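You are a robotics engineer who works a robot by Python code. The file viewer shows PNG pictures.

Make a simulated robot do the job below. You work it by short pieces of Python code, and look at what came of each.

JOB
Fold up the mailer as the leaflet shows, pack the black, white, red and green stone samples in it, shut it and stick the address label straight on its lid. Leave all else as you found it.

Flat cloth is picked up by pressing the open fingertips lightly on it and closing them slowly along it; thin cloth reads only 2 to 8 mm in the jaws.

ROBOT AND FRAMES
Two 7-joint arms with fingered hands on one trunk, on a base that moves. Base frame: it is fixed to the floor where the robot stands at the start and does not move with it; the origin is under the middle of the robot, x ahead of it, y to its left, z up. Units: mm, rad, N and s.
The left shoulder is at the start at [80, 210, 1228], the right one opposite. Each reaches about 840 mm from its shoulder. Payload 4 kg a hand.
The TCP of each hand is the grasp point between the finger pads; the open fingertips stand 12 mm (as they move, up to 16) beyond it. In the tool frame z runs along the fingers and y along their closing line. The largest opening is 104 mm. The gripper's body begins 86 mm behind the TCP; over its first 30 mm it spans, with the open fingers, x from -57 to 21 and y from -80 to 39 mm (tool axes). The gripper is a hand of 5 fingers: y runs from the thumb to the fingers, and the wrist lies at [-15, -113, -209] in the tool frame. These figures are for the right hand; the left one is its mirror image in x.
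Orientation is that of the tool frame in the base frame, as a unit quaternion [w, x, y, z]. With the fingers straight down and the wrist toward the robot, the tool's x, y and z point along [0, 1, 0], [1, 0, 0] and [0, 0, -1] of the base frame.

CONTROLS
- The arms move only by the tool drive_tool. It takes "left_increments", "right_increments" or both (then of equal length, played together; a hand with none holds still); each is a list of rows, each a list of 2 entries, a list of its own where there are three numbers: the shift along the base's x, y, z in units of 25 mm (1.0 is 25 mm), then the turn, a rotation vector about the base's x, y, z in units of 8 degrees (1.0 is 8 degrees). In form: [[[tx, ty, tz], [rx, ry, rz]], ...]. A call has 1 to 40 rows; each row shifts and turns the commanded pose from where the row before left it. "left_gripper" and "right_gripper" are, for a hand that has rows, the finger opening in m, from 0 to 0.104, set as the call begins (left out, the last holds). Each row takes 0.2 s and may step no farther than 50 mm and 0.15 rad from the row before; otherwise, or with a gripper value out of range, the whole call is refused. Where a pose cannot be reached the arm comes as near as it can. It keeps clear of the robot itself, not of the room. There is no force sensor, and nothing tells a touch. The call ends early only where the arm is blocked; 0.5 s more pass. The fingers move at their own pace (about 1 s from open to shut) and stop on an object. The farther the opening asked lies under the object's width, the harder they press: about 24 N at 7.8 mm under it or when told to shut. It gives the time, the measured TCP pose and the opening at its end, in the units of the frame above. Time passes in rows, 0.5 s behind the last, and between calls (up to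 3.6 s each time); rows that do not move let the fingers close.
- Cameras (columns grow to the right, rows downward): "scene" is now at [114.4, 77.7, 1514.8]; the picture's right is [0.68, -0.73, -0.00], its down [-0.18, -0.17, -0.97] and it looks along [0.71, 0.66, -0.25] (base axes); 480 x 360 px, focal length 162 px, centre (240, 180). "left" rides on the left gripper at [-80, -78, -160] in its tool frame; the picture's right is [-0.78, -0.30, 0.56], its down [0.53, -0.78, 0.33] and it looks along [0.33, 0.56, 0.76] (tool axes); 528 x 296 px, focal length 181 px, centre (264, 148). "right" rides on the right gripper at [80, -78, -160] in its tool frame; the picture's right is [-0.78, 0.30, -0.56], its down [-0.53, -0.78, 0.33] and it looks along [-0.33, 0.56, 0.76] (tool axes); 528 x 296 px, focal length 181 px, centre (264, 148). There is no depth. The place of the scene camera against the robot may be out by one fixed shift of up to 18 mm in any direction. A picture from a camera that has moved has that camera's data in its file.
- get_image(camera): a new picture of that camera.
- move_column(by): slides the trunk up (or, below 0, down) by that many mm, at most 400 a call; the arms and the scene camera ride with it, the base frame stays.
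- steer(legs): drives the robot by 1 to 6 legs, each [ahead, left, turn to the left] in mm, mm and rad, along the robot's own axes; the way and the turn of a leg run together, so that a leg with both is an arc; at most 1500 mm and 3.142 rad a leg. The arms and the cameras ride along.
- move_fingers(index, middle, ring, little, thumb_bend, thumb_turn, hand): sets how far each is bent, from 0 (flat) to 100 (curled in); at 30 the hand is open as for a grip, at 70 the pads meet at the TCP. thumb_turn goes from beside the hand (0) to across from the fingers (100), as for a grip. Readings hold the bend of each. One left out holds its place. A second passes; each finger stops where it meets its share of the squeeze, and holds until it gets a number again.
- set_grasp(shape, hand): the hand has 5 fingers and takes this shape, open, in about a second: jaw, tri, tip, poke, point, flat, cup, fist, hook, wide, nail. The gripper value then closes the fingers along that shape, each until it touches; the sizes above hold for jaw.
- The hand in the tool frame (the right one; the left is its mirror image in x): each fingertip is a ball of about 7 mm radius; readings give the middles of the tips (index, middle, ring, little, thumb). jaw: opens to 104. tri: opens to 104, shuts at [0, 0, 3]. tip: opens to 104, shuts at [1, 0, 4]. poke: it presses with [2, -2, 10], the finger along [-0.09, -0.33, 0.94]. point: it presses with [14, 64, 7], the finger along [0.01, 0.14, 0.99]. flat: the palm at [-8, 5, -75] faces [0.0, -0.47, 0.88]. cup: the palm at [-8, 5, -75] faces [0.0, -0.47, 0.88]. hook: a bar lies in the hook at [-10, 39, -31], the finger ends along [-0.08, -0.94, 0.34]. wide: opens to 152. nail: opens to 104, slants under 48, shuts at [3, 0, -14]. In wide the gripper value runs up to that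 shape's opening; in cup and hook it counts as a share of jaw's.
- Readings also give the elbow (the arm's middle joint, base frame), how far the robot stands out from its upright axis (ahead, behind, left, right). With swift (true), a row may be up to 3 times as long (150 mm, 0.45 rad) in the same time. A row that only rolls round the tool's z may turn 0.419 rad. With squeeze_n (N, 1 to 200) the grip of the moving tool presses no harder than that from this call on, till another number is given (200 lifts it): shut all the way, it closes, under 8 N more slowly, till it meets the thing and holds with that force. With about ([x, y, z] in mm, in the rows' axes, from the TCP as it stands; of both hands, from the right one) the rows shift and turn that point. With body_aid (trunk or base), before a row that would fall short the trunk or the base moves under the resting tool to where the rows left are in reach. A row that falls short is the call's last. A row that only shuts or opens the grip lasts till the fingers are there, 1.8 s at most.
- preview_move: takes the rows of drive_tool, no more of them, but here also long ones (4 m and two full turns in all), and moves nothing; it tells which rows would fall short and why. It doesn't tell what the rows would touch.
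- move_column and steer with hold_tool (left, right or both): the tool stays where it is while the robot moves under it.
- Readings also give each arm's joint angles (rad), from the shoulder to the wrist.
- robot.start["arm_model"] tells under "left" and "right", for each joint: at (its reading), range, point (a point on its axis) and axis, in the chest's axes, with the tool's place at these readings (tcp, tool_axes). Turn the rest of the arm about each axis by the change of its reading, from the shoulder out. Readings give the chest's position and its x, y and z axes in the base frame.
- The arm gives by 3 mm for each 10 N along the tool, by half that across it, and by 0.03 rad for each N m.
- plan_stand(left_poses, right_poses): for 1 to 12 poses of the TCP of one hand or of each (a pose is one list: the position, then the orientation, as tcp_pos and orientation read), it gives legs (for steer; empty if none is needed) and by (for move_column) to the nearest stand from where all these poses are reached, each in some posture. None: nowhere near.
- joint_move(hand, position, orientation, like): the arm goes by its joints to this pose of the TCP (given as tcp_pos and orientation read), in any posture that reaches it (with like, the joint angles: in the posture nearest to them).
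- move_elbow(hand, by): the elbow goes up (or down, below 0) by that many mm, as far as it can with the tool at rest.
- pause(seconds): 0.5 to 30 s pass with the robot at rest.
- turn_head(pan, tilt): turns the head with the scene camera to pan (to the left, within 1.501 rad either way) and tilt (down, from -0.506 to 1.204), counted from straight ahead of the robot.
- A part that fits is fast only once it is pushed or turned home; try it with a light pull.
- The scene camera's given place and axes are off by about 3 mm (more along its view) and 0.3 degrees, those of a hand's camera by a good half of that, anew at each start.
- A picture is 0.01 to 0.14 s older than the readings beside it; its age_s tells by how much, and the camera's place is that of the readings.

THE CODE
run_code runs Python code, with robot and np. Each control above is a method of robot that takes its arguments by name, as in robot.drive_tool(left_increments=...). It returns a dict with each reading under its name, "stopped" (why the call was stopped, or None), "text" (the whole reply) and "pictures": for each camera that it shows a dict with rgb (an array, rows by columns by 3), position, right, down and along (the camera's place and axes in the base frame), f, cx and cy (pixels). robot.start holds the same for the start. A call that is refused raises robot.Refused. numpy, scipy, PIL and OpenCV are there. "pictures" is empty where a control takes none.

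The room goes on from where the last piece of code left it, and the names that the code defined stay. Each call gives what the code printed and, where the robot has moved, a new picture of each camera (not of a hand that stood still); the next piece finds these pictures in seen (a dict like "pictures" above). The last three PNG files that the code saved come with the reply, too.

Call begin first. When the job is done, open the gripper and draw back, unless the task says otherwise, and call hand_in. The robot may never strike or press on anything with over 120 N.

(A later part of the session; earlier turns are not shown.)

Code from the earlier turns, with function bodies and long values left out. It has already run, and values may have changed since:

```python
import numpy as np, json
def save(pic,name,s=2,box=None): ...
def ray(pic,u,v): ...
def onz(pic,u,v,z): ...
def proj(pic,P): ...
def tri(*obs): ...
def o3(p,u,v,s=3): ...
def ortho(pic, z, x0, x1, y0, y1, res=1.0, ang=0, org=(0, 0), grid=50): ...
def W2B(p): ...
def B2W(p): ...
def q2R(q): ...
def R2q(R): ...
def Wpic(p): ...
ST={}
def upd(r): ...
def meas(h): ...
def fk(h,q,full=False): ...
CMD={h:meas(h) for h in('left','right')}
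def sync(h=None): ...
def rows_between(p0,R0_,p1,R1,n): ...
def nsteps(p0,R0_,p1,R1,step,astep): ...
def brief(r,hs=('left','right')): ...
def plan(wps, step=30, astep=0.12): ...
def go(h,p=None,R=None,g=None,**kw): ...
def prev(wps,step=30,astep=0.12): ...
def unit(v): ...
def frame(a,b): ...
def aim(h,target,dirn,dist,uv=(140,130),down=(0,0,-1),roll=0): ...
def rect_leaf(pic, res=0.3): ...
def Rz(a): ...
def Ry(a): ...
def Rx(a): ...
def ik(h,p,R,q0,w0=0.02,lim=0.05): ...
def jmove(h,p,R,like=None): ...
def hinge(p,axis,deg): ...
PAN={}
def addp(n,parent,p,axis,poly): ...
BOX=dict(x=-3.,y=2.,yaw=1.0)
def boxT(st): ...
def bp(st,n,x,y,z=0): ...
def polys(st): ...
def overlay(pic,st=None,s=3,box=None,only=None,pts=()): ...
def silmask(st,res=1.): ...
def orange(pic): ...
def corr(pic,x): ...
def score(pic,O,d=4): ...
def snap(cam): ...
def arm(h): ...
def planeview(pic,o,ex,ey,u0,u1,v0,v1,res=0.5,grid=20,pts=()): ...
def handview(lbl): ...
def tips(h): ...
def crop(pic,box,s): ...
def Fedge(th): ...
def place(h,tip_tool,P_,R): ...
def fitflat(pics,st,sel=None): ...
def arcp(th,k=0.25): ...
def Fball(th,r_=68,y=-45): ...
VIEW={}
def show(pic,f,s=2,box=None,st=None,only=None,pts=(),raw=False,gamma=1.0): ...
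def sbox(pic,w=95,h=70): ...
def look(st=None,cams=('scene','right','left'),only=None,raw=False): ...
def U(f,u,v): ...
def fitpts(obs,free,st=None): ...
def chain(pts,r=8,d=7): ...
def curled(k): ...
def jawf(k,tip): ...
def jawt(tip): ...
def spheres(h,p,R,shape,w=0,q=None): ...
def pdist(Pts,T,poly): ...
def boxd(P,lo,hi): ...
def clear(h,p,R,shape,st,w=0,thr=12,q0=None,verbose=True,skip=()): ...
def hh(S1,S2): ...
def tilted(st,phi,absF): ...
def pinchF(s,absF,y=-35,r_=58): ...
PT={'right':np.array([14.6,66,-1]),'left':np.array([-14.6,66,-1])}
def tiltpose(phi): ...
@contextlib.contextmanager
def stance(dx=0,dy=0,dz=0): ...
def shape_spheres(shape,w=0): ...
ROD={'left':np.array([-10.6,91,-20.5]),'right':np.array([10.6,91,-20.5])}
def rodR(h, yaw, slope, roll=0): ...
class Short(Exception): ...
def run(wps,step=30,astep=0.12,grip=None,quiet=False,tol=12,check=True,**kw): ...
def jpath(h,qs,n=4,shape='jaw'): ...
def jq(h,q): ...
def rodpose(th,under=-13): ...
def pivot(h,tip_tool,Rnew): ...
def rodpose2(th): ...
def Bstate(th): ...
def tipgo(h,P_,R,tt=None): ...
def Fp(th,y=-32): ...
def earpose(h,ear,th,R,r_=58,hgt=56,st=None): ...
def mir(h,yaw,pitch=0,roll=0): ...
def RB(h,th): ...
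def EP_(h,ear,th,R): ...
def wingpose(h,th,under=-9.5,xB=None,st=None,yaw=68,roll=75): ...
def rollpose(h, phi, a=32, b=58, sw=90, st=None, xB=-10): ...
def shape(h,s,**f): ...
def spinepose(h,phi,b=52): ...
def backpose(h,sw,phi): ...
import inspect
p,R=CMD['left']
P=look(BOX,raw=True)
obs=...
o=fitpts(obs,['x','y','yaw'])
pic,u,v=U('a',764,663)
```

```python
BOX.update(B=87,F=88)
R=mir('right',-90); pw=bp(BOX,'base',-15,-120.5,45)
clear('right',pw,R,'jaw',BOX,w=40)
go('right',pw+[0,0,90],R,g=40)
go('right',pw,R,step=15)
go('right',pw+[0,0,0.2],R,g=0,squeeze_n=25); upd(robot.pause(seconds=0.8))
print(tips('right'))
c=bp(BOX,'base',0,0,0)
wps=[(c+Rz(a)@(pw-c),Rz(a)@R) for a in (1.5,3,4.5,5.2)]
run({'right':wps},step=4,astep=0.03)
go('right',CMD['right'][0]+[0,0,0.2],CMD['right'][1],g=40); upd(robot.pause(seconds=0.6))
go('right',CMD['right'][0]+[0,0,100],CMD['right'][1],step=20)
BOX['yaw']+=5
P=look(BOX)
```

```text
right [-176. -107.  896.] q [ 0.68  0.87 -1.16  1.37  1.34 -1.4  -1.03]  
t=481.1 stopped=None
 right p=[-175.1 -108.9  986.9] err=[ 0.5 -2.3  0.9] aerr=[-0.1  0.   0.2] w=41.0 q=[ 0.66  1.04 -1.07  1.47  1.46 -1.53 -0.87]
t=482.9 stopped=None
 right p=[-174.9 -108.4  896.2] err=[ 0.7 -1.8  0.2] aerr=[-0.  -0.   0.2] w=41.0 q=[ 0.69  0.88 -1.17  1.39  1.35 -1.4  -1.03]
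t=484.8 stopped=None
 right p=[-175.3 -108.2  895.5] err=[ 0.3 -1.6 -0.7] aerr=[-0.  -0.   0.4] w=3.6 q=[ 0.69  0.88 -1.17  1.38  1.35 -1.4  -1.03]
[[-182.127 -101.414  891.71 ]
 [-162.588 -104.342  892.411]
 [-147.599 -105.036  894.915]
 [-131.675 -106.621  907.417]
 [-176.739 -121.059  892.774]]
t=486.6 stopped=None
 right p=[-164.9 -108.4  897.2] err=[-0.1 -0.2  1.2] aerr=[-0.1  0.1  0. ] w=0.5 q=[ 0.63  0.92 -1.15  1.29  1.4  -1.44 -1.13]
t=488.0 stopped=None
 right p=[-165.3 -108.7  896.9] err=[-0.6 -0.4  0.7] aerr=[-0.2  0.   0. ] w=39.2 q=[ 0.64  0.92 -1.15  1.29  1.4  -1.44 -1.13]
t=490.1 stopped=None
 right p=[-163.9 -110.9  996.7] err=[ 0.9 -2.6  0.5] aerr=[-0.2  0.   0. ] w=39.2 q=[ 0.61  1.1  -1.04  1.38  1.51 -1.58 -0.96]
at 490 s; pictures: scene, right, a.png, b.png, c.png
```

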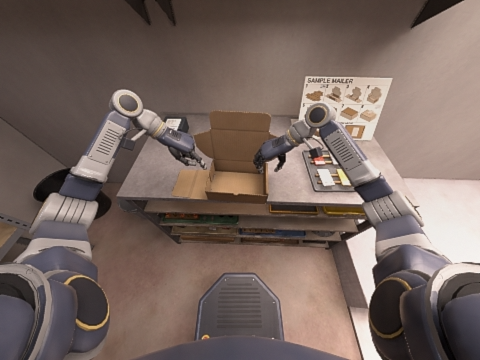

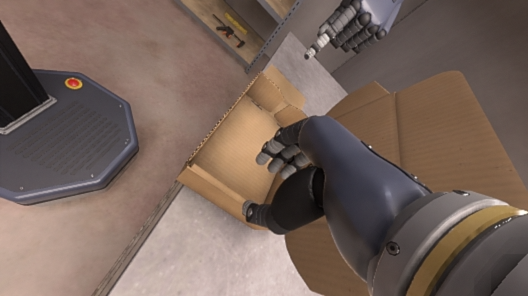

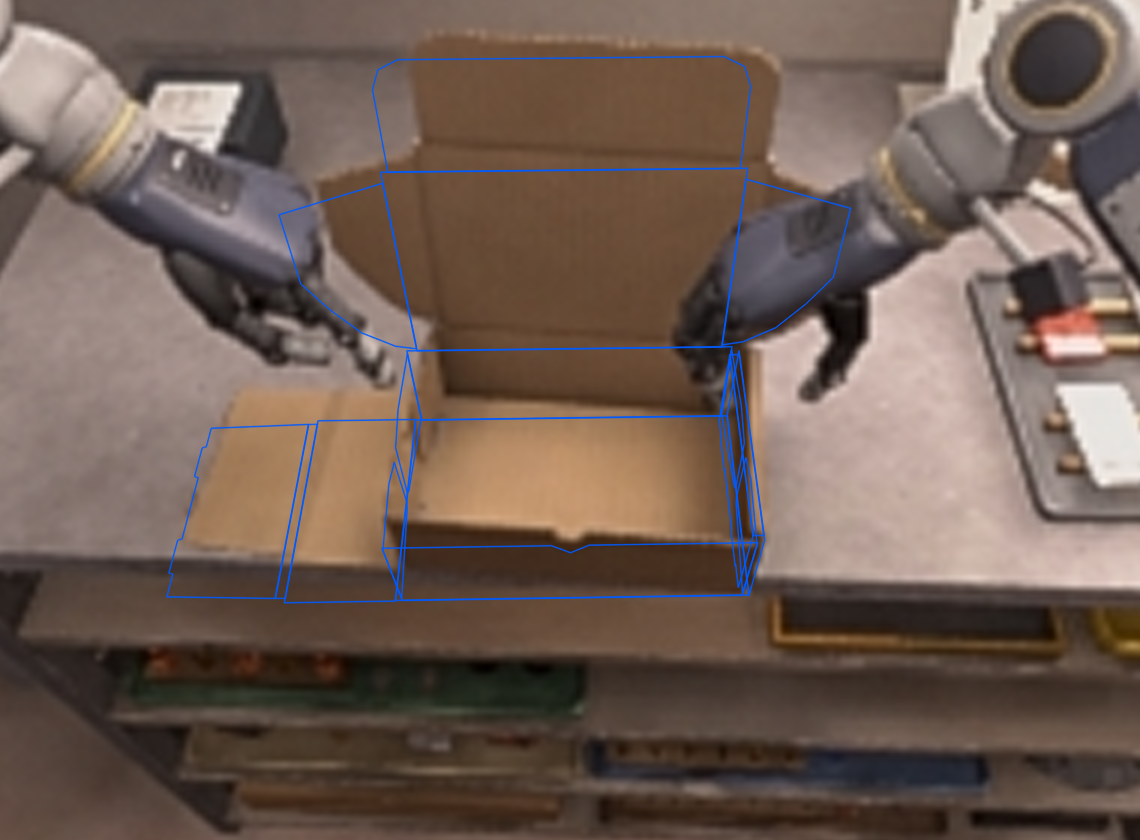

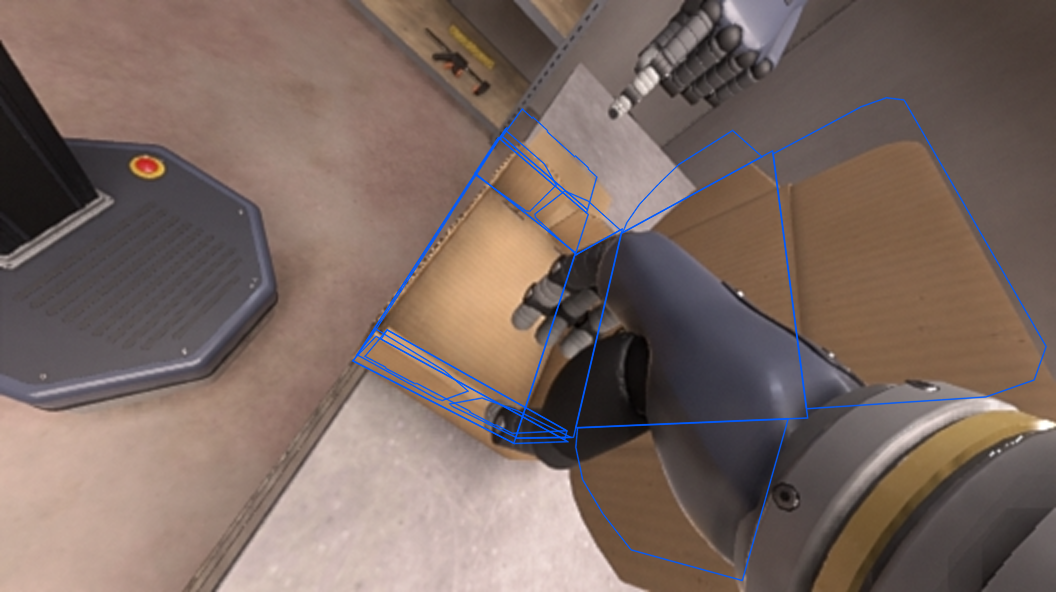

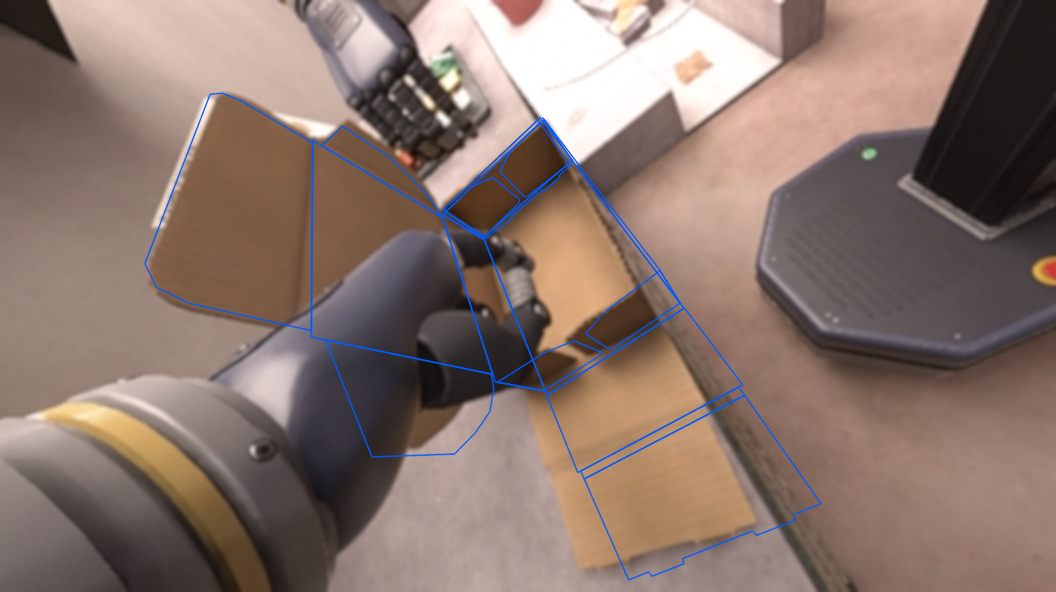

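```python
VIEW['c']=(P['left'],(0,0),2)
show(P['left'],'a',5,(240,130,410,296),raw=True)
show(P['right'],'b',5,(170,40,340,240),raw=True,gamma=0.9)
```

```text
at 490 s; pictures: a.png, b.png
```

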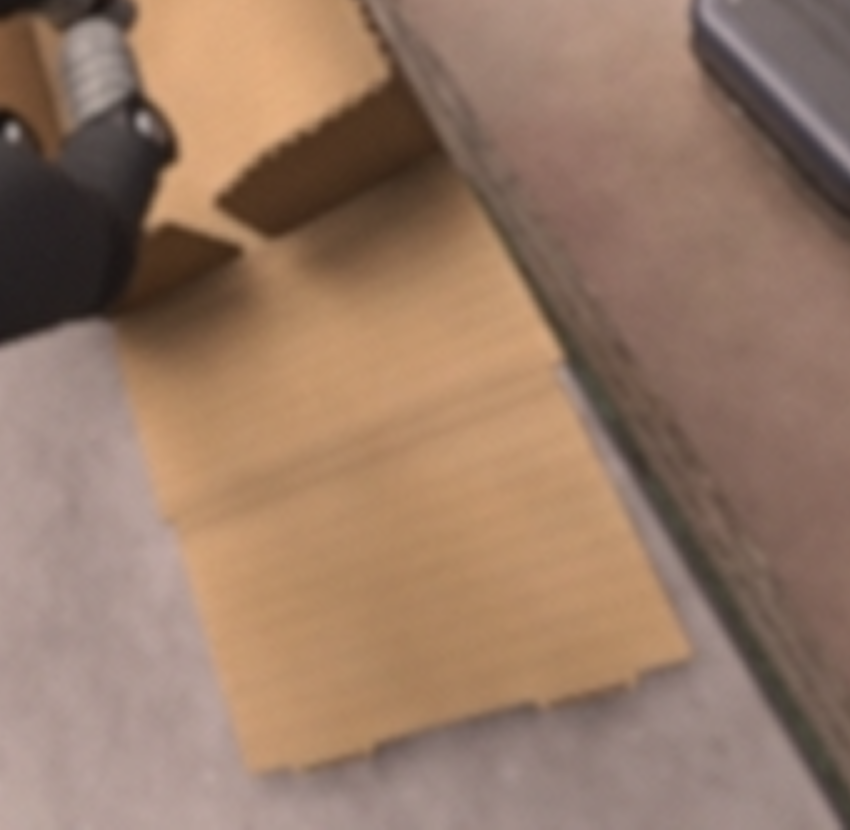

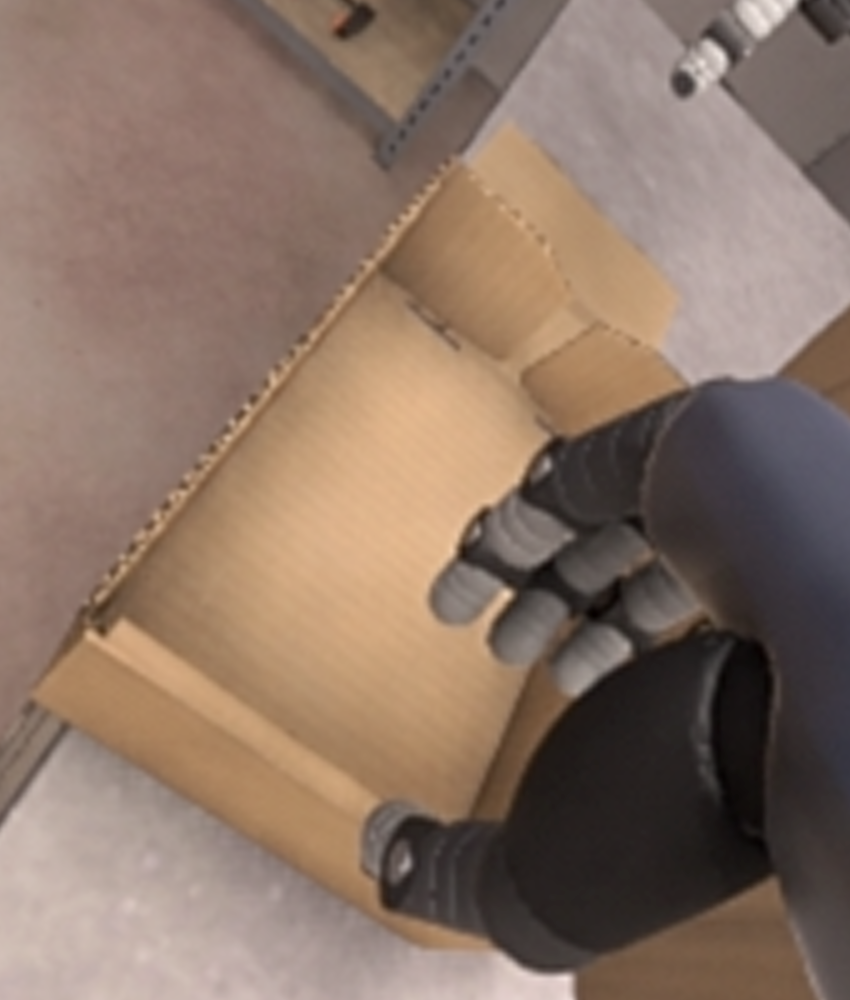

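```python
obs=[(('iL',-74,285.5),U('a',692,656)),(('iL',74,285.5),U('a',252,774)),(('sL',-80,202),U('a',565,357)),(('sL',80,202),U('a',165,520)),
(('sR',-80,-124.3),U('b',34,697)),(('sR',80,-124.3),U('b',422,945)),(('sR',-80,-202),U('b',85,628)),(('iL',-74,285.5),U('b',510,123))]
o=fitpts(obs,['x','y','yaw']); BOX.update(o)
print(bp(BOX,'iL',-75,255,0))
for yaw in (0,-10,-20):
  for pit in (0,-10):
    R=mir('left',yaw,pit); pw=bp(BOX,'F',-79.5-55,70,0)
    clear('left',pw,R,'jaw',BOX,w=40)
```

```text
res [ 1.8  0.6 -0.8  0.9 -0.4  0.1 -0.5 -0.1 -1.1 -0.1 -1.   0.4  0.3  1.3
 -0.7 -0.4]
{'x': -140.5, 'y': 4.8, 'yaw': -5.1}
[-192.535  265.458  851.   ]
left [-215.   82.  906.] q [ 0.58  0.36 -1.13  1.95  0.01 -1.53  0.54]  eFL 0@[43, 27, -14]
left [-215.   82.  906.] q [ 0.64  0.06 -1.09  2.02 -0.23 -1.28  0.36]  eFL 0@[43, 27, -14]
left [-215.   82.  906.] q [ 0.64  0.35 -1.11  1.95  0.14 -1.47  0.32]  eFL 6@[43, 27, -14]
left [-215.   82.  906.] q [ 0.7   0.04 -1.03  2.03 -0.03 -1.23  0.08]  eFL 5@[43, 27, -14]
left [-215.   82.  906.] q [ 0.7   0.36 -1.1   1.94  0.29 -1.43  0.12]  
left [-215.   82.  906.] q [ 0.75  0.06 -0.99  2.01  0.19 -1.24 -0.16]  eFL 12@[43, 27, -14]
at 490 s; pictures: none, as the robot has not moved
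```

```python
shape('left','jaw')
R=mir('left',-3); pw=bp(BOX,'F',-79.5-55,58,0)
clear('left',pw,R,'jaw',BOX,w=40)
go('right',CMD['right'][0]+[0,-70,25],CMD['right'][1])
go('left',pw+[0,20,100],R,g=40)
go('left',pw+[0,0,50],R)
go('left',pw,R,step=15)
go('left',pw+[0,0,0.2],R,g=0,squeeze_n=20); upd(robot.pause(seconds=0.8))
print(tips('left'))
tg=dict(BOX); tg.update(x=-146,y=8,yaw=-1)
p2=bp(tg,'F',-79.5-55,58,0); R2=Rz(tg['yaw']-BOX['yaw'])@R
go('left',p2,R2,step=4,astep=0.02)
print(tips('left'))
P=look(tg)
```

```text
left [-216.   70.  906.] q [ 0.56  0.37 -1.13  1.94  0.04 -1.52  0.52]  
t=494.0 stopped=None
 right p=[-164.  -180.5 1022.5] err=[ 0.7 -2.2  1.3] aerr=[-0.2  0.   0. ] w=39.2 q=[ 0.73  1.15 -0.99  1.35  1.58 -1.7  -1.07]
t=497.1 stopped=None
 left p=[-218.6   91.  1002.1] err=[-2.2  1.2 -3.9] aerr=[ 0.1  1.3 -0.3] w=40.5 q=[ 0.61  0.91 -1.22  2.06  0.52 -1.75  0.84]
t=498.1 stopped=None
 left p=[-218.    71.8  950.5] err=[-1.6  1.9 -5.5] aerr=[ 0.3  1.3 -0.4] w=40.5 q=[ 0.62  0.79 -1.36  2.    0.37 -1.63  0.86]
t=499.3 stopped=None
 left p=[-217.8   71.2  901.4] err=[-1.4  1.4 -4.6] aerr=[ 0.3  1.3 -0.4] w=40.5 q=[ 0.72  0.69 -1.51  1.94  0.25 -1.48  0.84]
t=501.9 stopped=None
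 left p=[-219.1   71.2  899.9] err=[-2.6  1.4 -6.3] aerr=[ 0.3  1.3 -0.4] w=0.2 q=[ 0.73  0.69 -1.51  1.94  0.25 -1.48  0.84]
[[-213.803   63.888  895.449]
 [-213.392   80.303  895.835]
 [-211.733   97.736  900.302]
 [-209.397  113.229  912.046]
 [-226.691   71.447  897.757]]
t=504.3 stopped=None
 left p=[-228.1   68.1  900.1] err=[-1.7  0.7 -5.9] aerr=[ 0.2  1.1 -0.6] w=0.2 q=[ 0.7   0.66 -1.52  1.96  0.18 -1.54  0.92]
[[-223.607   61.424  896.389]
 [-223.009   77.729  896.033]
 [-222.52    95.238  900.484]
 [-221.236  110.863  912.214]
 [-235.691   68.008  897.947]]
at 504 s; pictures: scene, right, left, a.png, b.png, c.png
```

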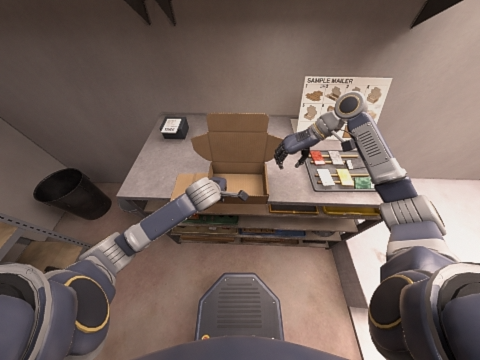

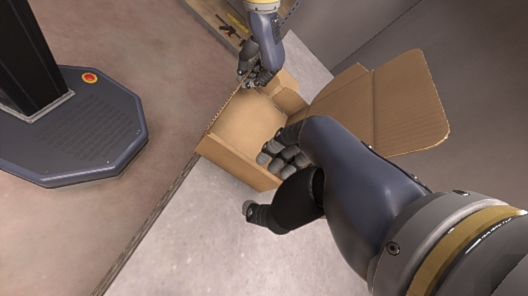

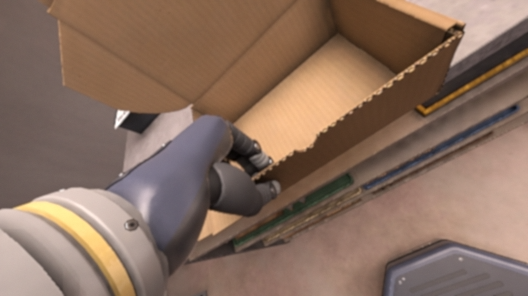

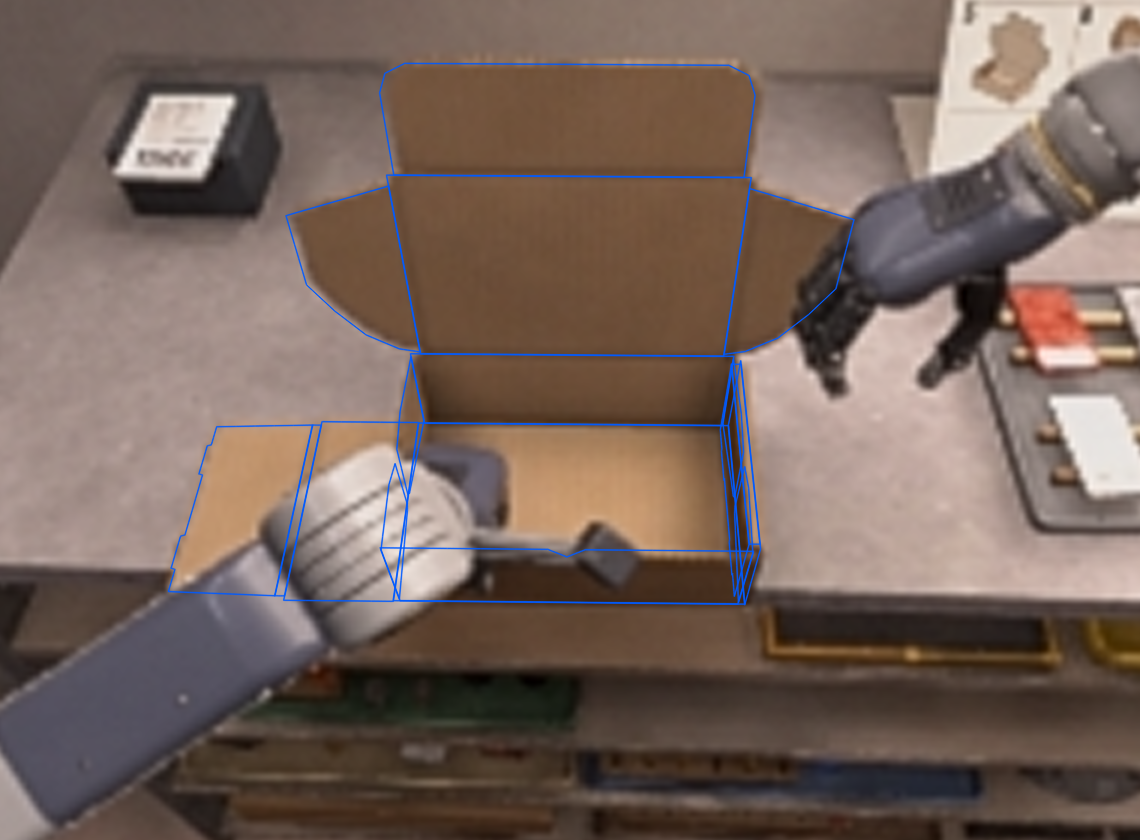

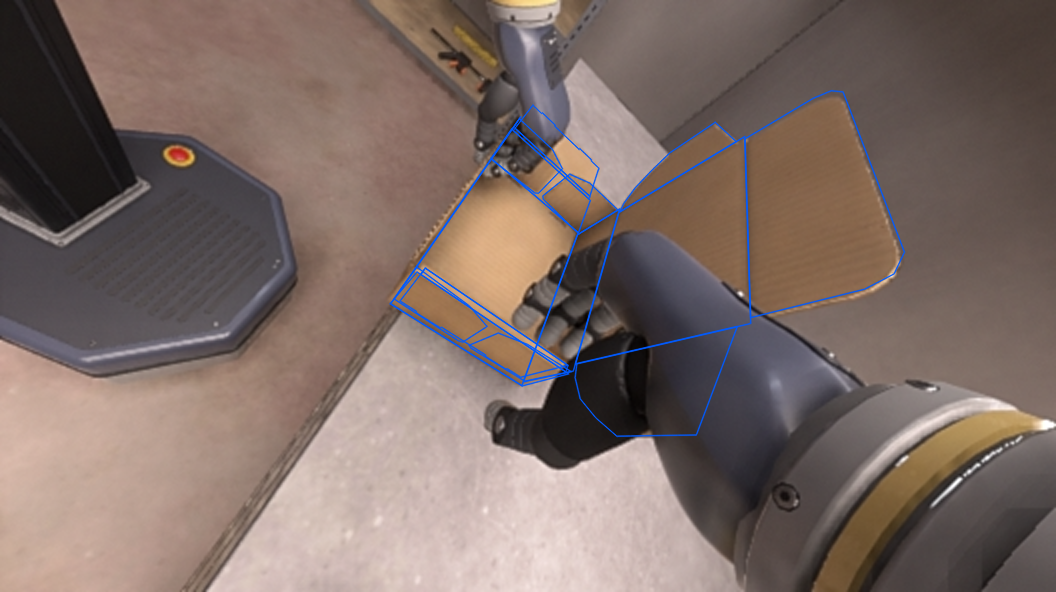

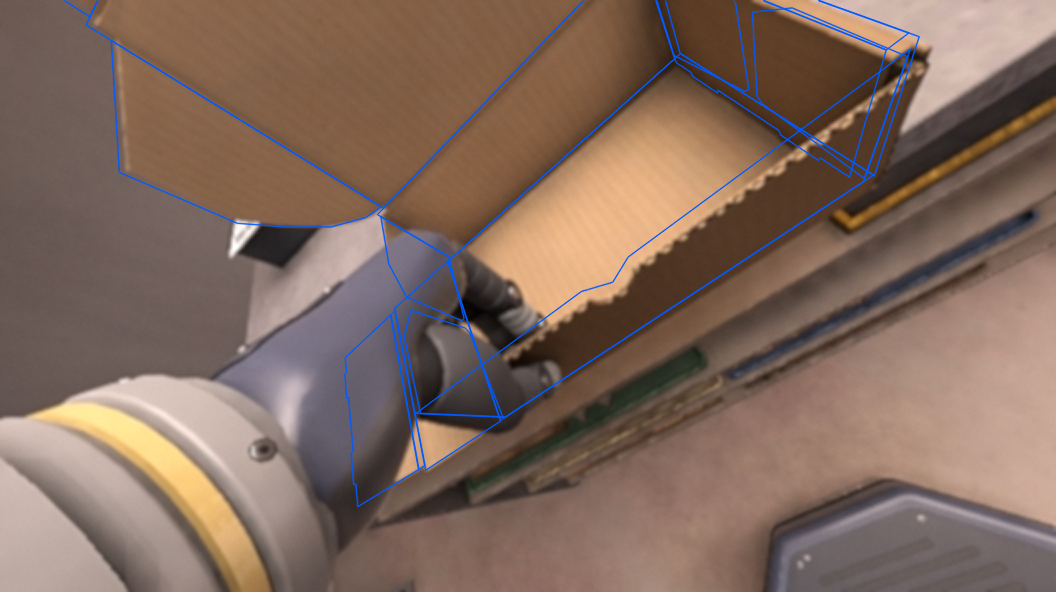

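```python
BOX.update(x=-146,y=6,yaw=-1.3)
go('left',CMD['left'][0]+[2,0,0],CMD['left'][1],g=35); upd(robot.pause(seconds=0.6))
go('left',CMD['left'][0]+[0,0,90],CMD['left'][1],step=20)
go('left',np.array([-170,200,1030.]),mir('left',-80))
sync()
P=look(BOX,raw=True)
show(P['left'],'a',4,(220,60,430,296),raw=True)
show(P['right'],'b',5,(170,40,340,210),raw=True,gamma=0.9)
```

```text
t=505.0 stopped=None
 left p=[-225.6   69.3  899.8] err=[-1.2  1.9 -6.2] aerr=[ 0.3  1.2 -0.6] w=3.8 q=[ 0.7   0.66 -1.52  1.95  0.19 -1.54  0.92]
t=507.4 stopped=None
 left p=[-227.8   69.6  990.7] err=[-3.4  2.2 -5.3] aerr=[ 0.2  1.1 -0.6] w=34.9 q=[ 0.51  0.86 -1.24  2.05  0.4  -1.81  0.94]
t=510.1 stopped=None
 left p=[-171.2  201.6 1022.5] err=[-1.2  1.6 -7.5] aerr=[ 1.2  0.3 -0.2] w=34.9 q=[ 0.83  1.12 -1.    1.45  1.53 -1.67 -0.93]
at 510 s; pictures: scene, left, c.png, a.png, b.png
```

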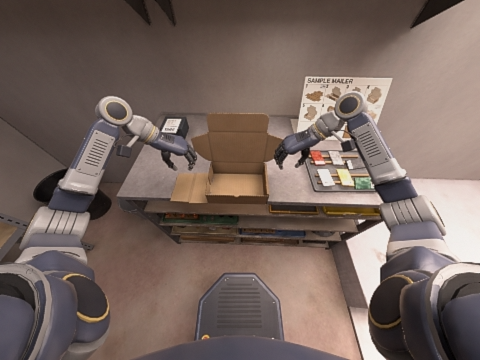

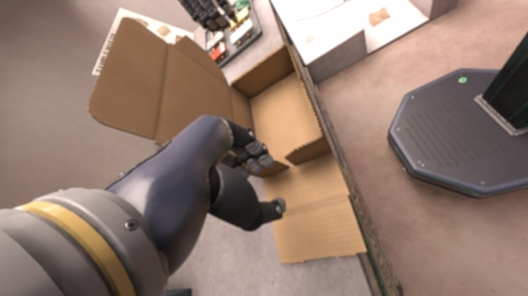

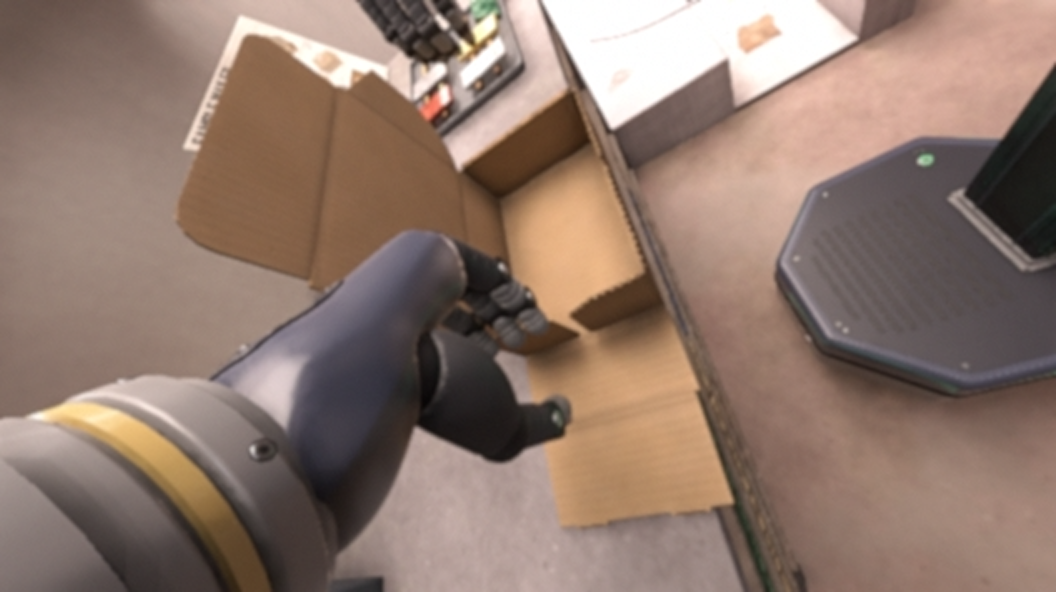

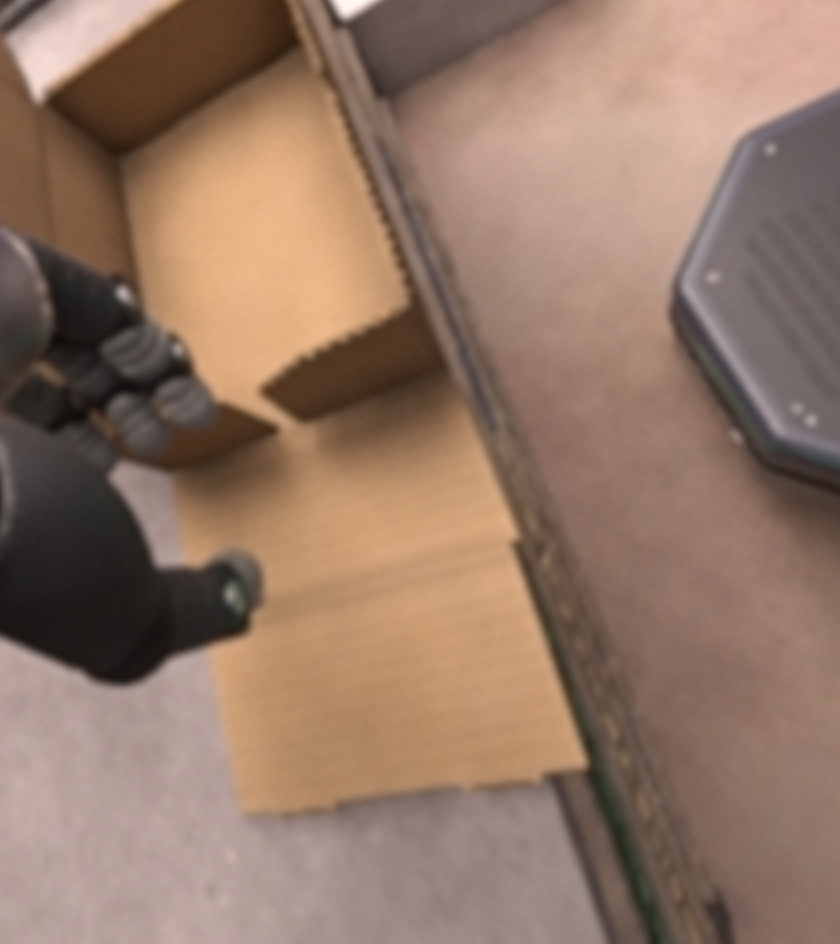

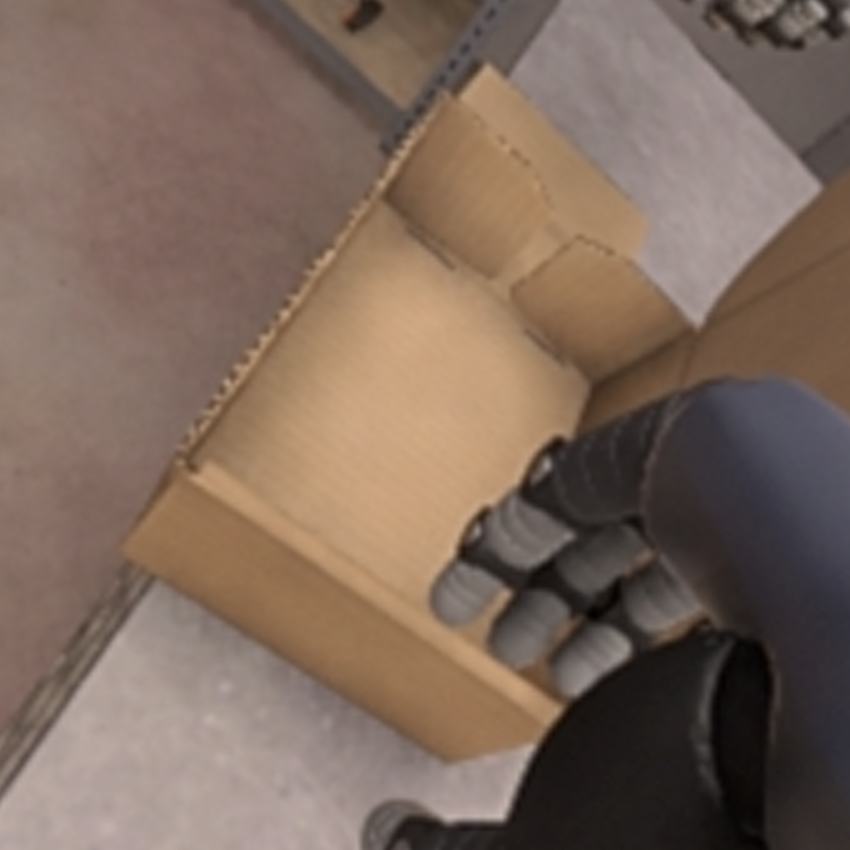

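```python
obs=[(('iL',-74,285.5),U('a',588,768)),(('iL',74,285.5),U('a',243,811)),(('sL',-80,202),U('a',521,539)),
(('sR',-80,-124.3),U('b',124,551)),(('sR',80,-124.3),U('b',448,763)),(('sR',-80,-202),U('b',177,462)),(('iL',-74,285.5),U('b',487,63)),
(('F',-158,119.5),U('a',410,303)),(('F',-158,119.5),U('b',452,96))]
o=fitpts(obs,['x','y','yaw','F']); BOX.update(o)
pic,u,v=U('a',553,777); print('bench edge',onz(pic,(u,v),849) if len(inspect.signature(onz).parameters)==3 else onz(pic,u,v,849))
pic,u,v=U('a',588,768); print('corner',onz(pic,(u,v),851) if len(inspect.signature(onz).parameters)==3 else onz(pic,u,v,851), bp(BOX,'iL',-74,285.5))
print(bp(BOX,'iL',-75,255,0),ROD,PT)
```

```text
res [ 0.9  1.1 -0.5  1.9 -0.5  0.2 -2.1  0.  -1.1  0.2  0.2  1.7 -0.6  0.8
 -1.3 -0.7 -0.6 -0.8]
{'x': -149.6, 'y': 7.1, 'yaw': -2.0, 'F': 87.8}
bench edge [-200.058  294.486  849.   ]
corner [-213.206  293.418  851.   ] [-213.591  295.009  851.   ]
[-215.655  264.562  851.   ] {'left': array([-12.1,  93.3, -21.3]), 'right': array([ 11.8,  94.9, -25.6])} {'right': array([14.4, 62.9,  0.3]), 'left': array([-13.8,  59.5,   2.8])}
at 510 s; pictures: none, as the robot has not moved
```

```python
t=shape('right','point'); print(t, ST['right_fingertips'])
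t=shape('left','point',index=0); print(t)
def ttool(h):
    p,R=meas(h); return (tips(h)-p)@R
print(ttool('right')); print(ttool('left'))
```

```text
[[ 13.7  63.5   0.1]
 [-10.   -6.8 -57.7]
 [-24.7  -9.2 -63.1]
 [-37.   -9.7 -67.6]
 [ 17.4  31.  -26.5]] [[13.7, 63.5, 0.1], [-10.0, -6.8, -57.7], [-24.7, -9.2, -63.1], [-37.0, -9.7, -67.6], [17.4, 31.0, -26.5]]
[[-10.6  86.8 -14.5]
 [  9.6  -6.8 -57.6]
 [ 25.  -10.3 -62.1]
 [ 36.9  -9.6 -66.7]
 [-17.8  31.5 -26.2]]
[[ 13.7  63.5   0.1]
 [-10.   -6.8 -57.7]
 [-24.7  -9.2 -63.1]
 [-37.   -9.7 -67.6]
 [ 17.4  31.  -26.5]]
[[-10.6  86.8 -14.5]
 [  9.6  -6.8 -57.6]
 [ 25.  -10.3 -62.1]
 [ 36.9  -9.6 -66.7]
 [-17.8  31.5 -26.2]]
at 518 s; pictures: scene, right, left
```

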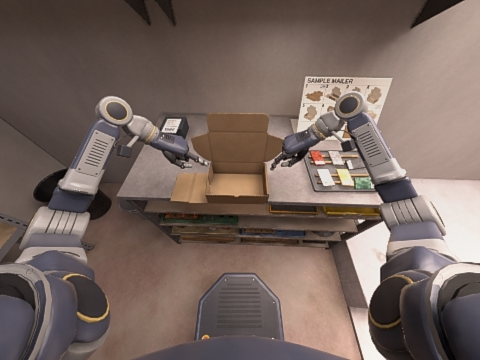

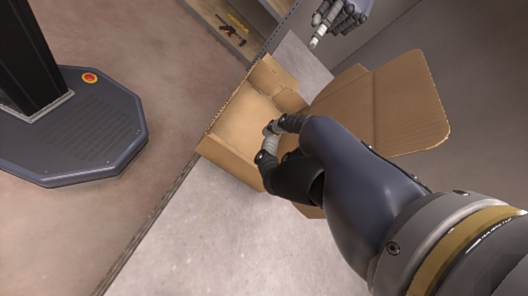

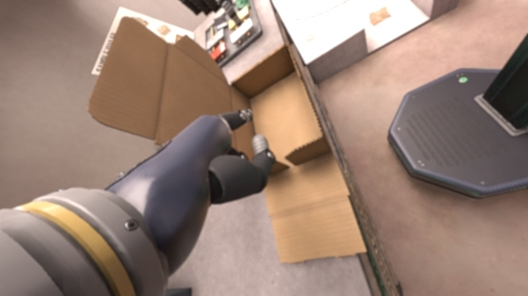

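```python
upd(robot.pause(seconds=1)); print(ttool('left')[0], ttool('right')[0])
ROD['left']=ttool('left')[0]; PT['right']=ttool('right')[0]
for yB in (-12,0,10):
    Rh=mir('right',-90); ph=place('right',PT['right'],bp(BOX,'base',-18,yB,7),Rh)
    SR,q=clear('right',ph,Rh,'point',BOX,thr=15)
ph=place('right',PT['right'],bp(BOX,'base',-18,-8,7),Rh); SR,q=clear('right',ph,Rh,'point',BOX,thr=15)
q=None
for th,un,xB in [(0,-14,-100),(0,-14,-70),(0,-9.5,-70),(4,-9.5,-70),(8,-9.5,-67),(15,-9.5,None),(25,-9.5,None),(45,-9.5,None),(70,-9.5,None),(88,-9.5,None)]:
    (p,R),s=wingpose('left',th,un,xB,yaw=62); S,q=clear('left',p,R,'rod',s,q0=q,thr=8); print('   ',th,hh(S,SR))
for phi in (0,30,60,90):
    (p,R),s=spinepose('left',phi); S,q=clear('left',p,R,'rod',s,q0=q,thr=8); print('   ',phi,hh(S,SR))
```

```text
[-12.   94.5 -20.9] [13.7 63.5  0.1]
right [-157.  -68.  858.] q [ 0.52  0.87 -1.16  1.2   1.35 -1.3  -1.1 ]  base 1@[15, 66, -1] | pR 12@[15, -22, -90] | iR 12@[15, -22, -90] | table 4@[15, 66, -1]
right [-156.  -56.  858.] q [ 0.49  0.88 -1.16  1.19  1.34 -1.28 -1.08]  base 1@[15, 66, -1] | table 4@[15, 66, -1]
right [-156.  -46.  858.] q [ 0.46  0.88 -1.16  1.18  1.34 -1.27 -1.06]  base 1@[15, 66, -1] | table 4@[15, 66, -1]
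right [-156.  -64.  858.] q [ 0.51  0.87 -1.16  1.19  1.35 -1.3  -1.09]  base 1@[15, 66, -1] | iR 15@[15, -22, -90] | table 4@[15, 66, -1]
left [-332.  274.  804.] q [ 1.32  0.47 -0.85  0.58  1.73 -1.89 -0.93]  
    0 259
left [-302.  273.  804.] q [ 1.17  0.53 -0.81  0.47  1.81 -1.84 -0.96]  iL 5@[-11, 83, -34]
    0 251
left [-302.  273.  808.] q [ 1.19  0.52 -0.82  0.5   1.8  -1.85 -0.93]  iL 1@[-11, 83, -34]
    0 251
left [-302.  273.  817.] q [ 1.22  0.51 -0.82  0.57  1.79 -1.85 -0.89]  iL 2@[-11, 91, -20]
    4 250
left [-299.  273.  826.] q [ 1.24  0.5  -0.82  0.62  1.79 -1.85 -0.84]  iL 2@[-11, 91, -20]
    8 248
left [-297.  272.  845.] q [ 1.32  0.46 -0.83  0.8   1.73 -1.83 -0.72]  iL 2@[-11, 91, -20]
    15 245
left [-296.  269.  872.] q [ 1.41  0.41 -0.85  1.05  1.64 -1.82 -0.54]  iL 1@[-11, 91, -20]
    25 240
left [-279.  261.  894.] q [ 1.41  0.42 -0.87  1.3   1.54 -1.76 -0.66]  iL 2@[-11, 91, -20]
    45 224
left [-240.  248.  914.] q [ 1.31  0.48 -0.91  1.5   1.46 -1.63 -0.99]  iL 3@[-11, 91, -20]
    70 192
left [-237.  213.  932.] q [ 1.25  0.49 -0.95  1.65  1.36 -1.6  -0.8 ]  iL 3@[-11, 91, -20]
    88 160
left [-237.  209.  939.] q [ 1.23  0.5  -0.95  1.67  1.36 -1.6  -0.76]  iL 3@[-11, 91, -20]
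    0 159
left [-210.  195.  943.] q [ 1.06  0.65 -0.96  1.6   1.37 -1.57 -0.88]  iL 2@[-11, 91, -20]
    30 132
left [-180.  179.  935.] q [ 0.9   0.77 -0.98  1.48  1.37 -1.54 -1.07]  iL 1@[-11, 91, -20]
    60 103
left [-182.  169.  917.] q [ 0.86  0.77 -1.03  1.49  1.29 -1.51 -1.01]  sL 4@[-21, 21, -20] | pL 4@[-21, 21, -20] | iL -1@[-11, 91, -20]
    90 79
at 519 s; pictures: scene, left
```

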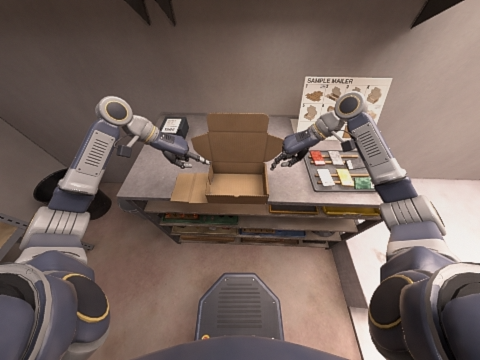

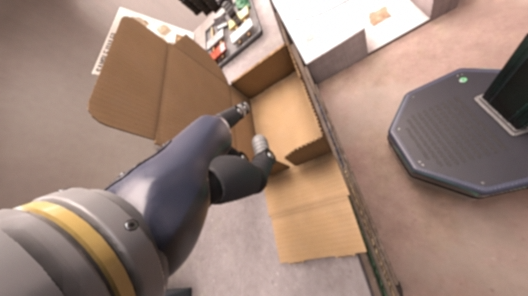

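```python
Rh=mir('right',-90); ph=place('right',PT['right'],bp(BOX,'base',-18,-8,7),Rh)
go('right',ph+[0,0,130],Rh)
go('right',ph+[0,0,12],Rh,step=20)
go('right',ph+[0,0,-8],Rh,step=4); print(tips('right')[0])
(p,R),s=wingpose('left',0,-14,-105,yaw=62)
go('left',p+[0,0,190],R)
go('left',p,R)
print(tips('left')[0], bp(BOX,'iL',-105,255,-14))
P=look(BOX)
```

```text
t=520.1 stopped=None
 right p=[-155.7  -63.6  989.5] err=[0.7 0.6 1.4] aerr=[-0.  -0.1  0. ] w=95.9 q=[ 0.51  1.1  -1.07  1.36  1.47 -1.48 -0.86]
t=521.9 stopped=None
 right p=[-156.3  -63.4  870.6] err=[0.1 0.8 0.5] aerr=[ 0.1 -0.1  0. ] w=95.9 q=[ 0.52  0.89 -1.16  1.23  1.35 -1.31 -1.07]
t=523.1 stopped=None
 right p=[-157.   -63.1  856.7] err=[-0.6  1.1  6.6] aerr=[ 1.4 -0.2  0. ] w=0.1 q=[ 0.52  0.86 -1.16  1.19  1.36 -1.28 -1.12]
[-169.107    1.398  859.388]
t=526.4 stopped=None
 left p=[-335.5  275.6  992.2] err=[ 1.4  1.4 -1.4] aerr=[ 0.1 -0.2  0. ] w=50.2 q=[ 1.65  0.37 -0.91  1.4   1.87 -1.96 -0.2 ]
t=528.3 stopped=None
 left p=[-339.4  274.8  803.4] err=[-2.6  0.6 -0.2] aerr=[ 0.1 -0.4 -0.2] w=50.2 q=[ 1.38  0.48 -0.96  0.6   1.79 -1.88 -0.94]
[-246.027  269.738  838.711] [-245.637  265.609  837.   ]
at 528 s; pictures: scene, right, left, a.png, b.png, c.png
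```

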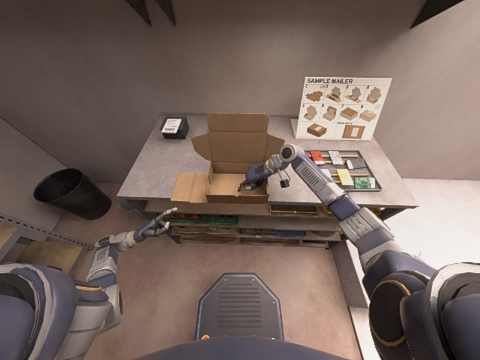

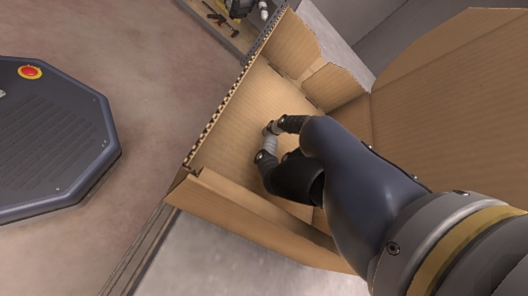

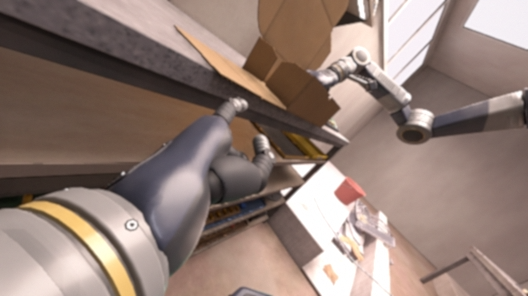

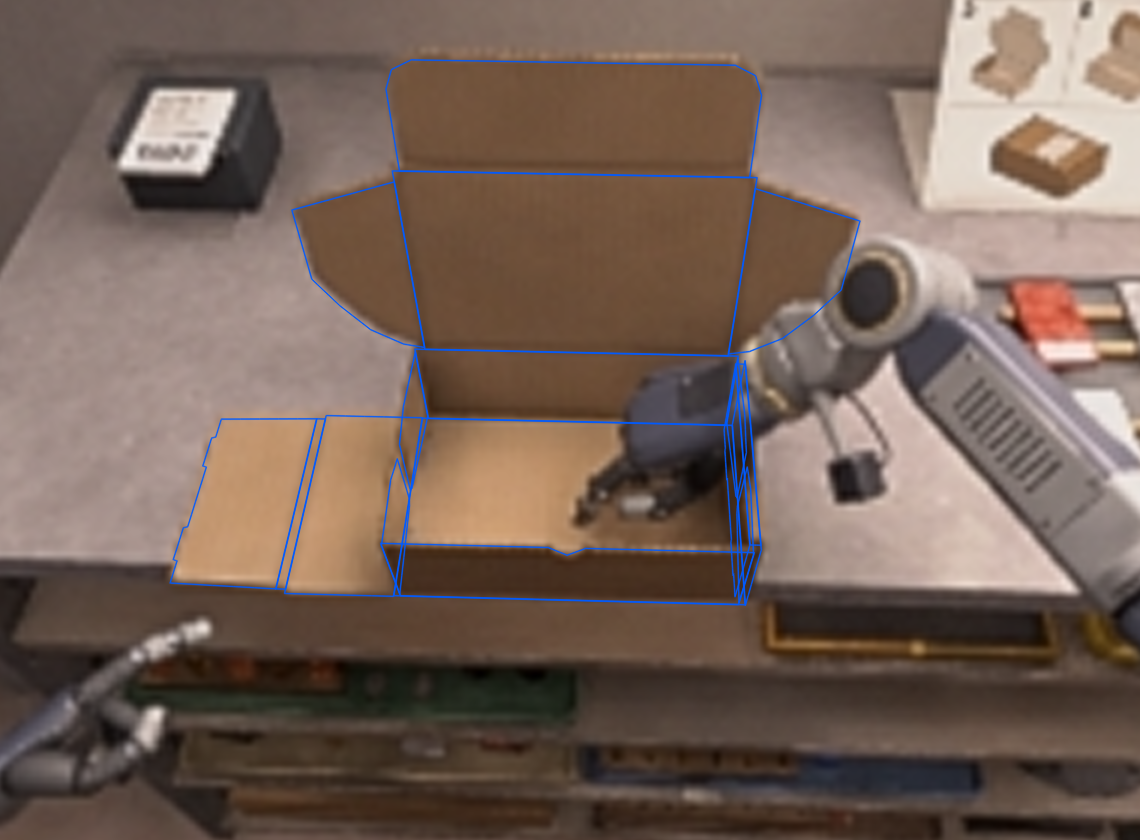

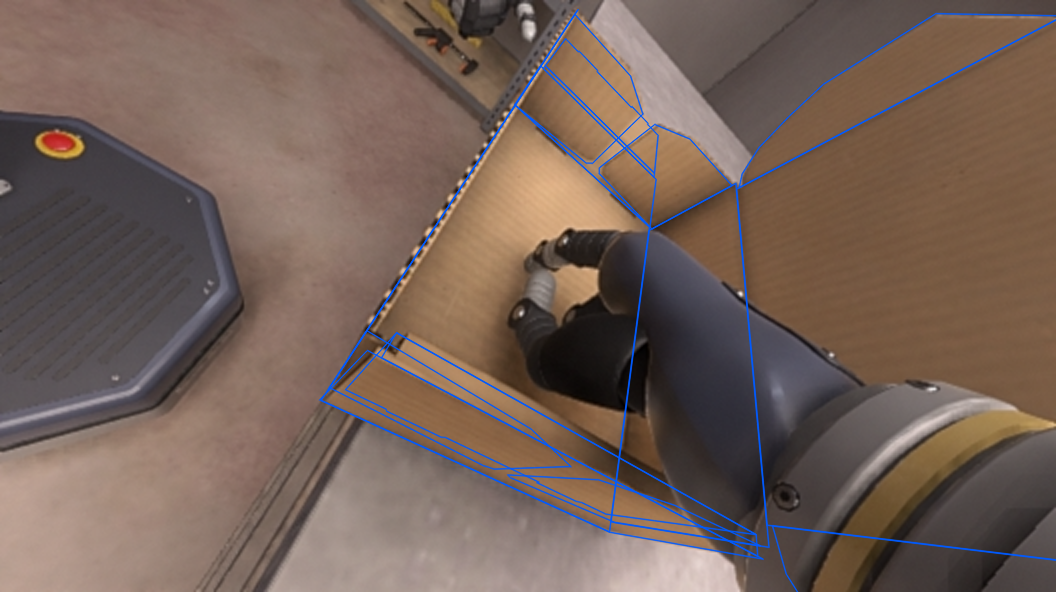

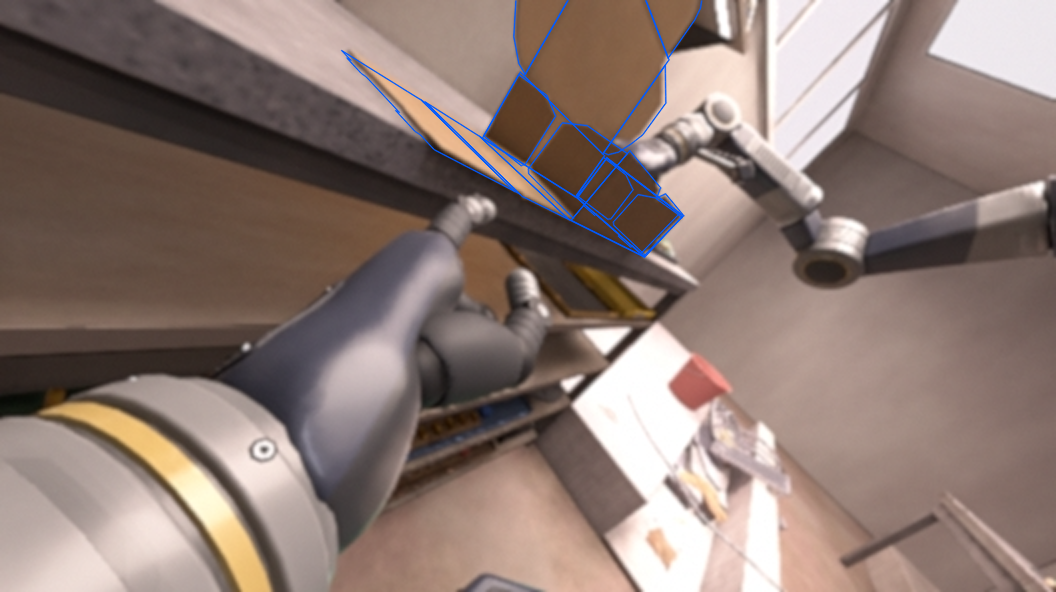

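```python
sync('left'); ROD['left']=ttool('left')[0]; print(ROD['left'])
(p,R),s=wingpose('left',0,-14,-70,yaw=62); go('left',p,R,step=10); print(tips('left')[0])
w=[wingpose('left',th,un,xB,yaw=62)[0] for th,un,xB in [(0,-9.5,-70),(4,-9.5,-70),(8,-9.5,-68),(15,-9.5,None),(25,-9.5,None)]]
run({'left':w},step=7,astep=0.06)
s=dict(BOX,sL=25); P=look(s)
```

```text
[-12.2  95.9 -25.5]
t=529.6 stopped=None
 left p=[-303.7  269.2  801.6] err=[ 0.6  0.2 -0.8] aerr=[0.2 0.2 0.2] w=50.2 q=[ 1.21  0.53 -0.9   0.5   1.86 -1.82 -0.95]
[-209.96   264.77   835.967]
t=532.6 stopped=None
 left p=[-297.6  267.1  870.2] err=[ 1.2  2.2 -0.3] aerr=[0.1 0.4 0.6] w=52.0 q=[ 1.48  0.43 -0.98  1.07  1.7  -1.77 -0.53]
at 533 s; pictures: scene, left, a.png, b.png, c.png
```

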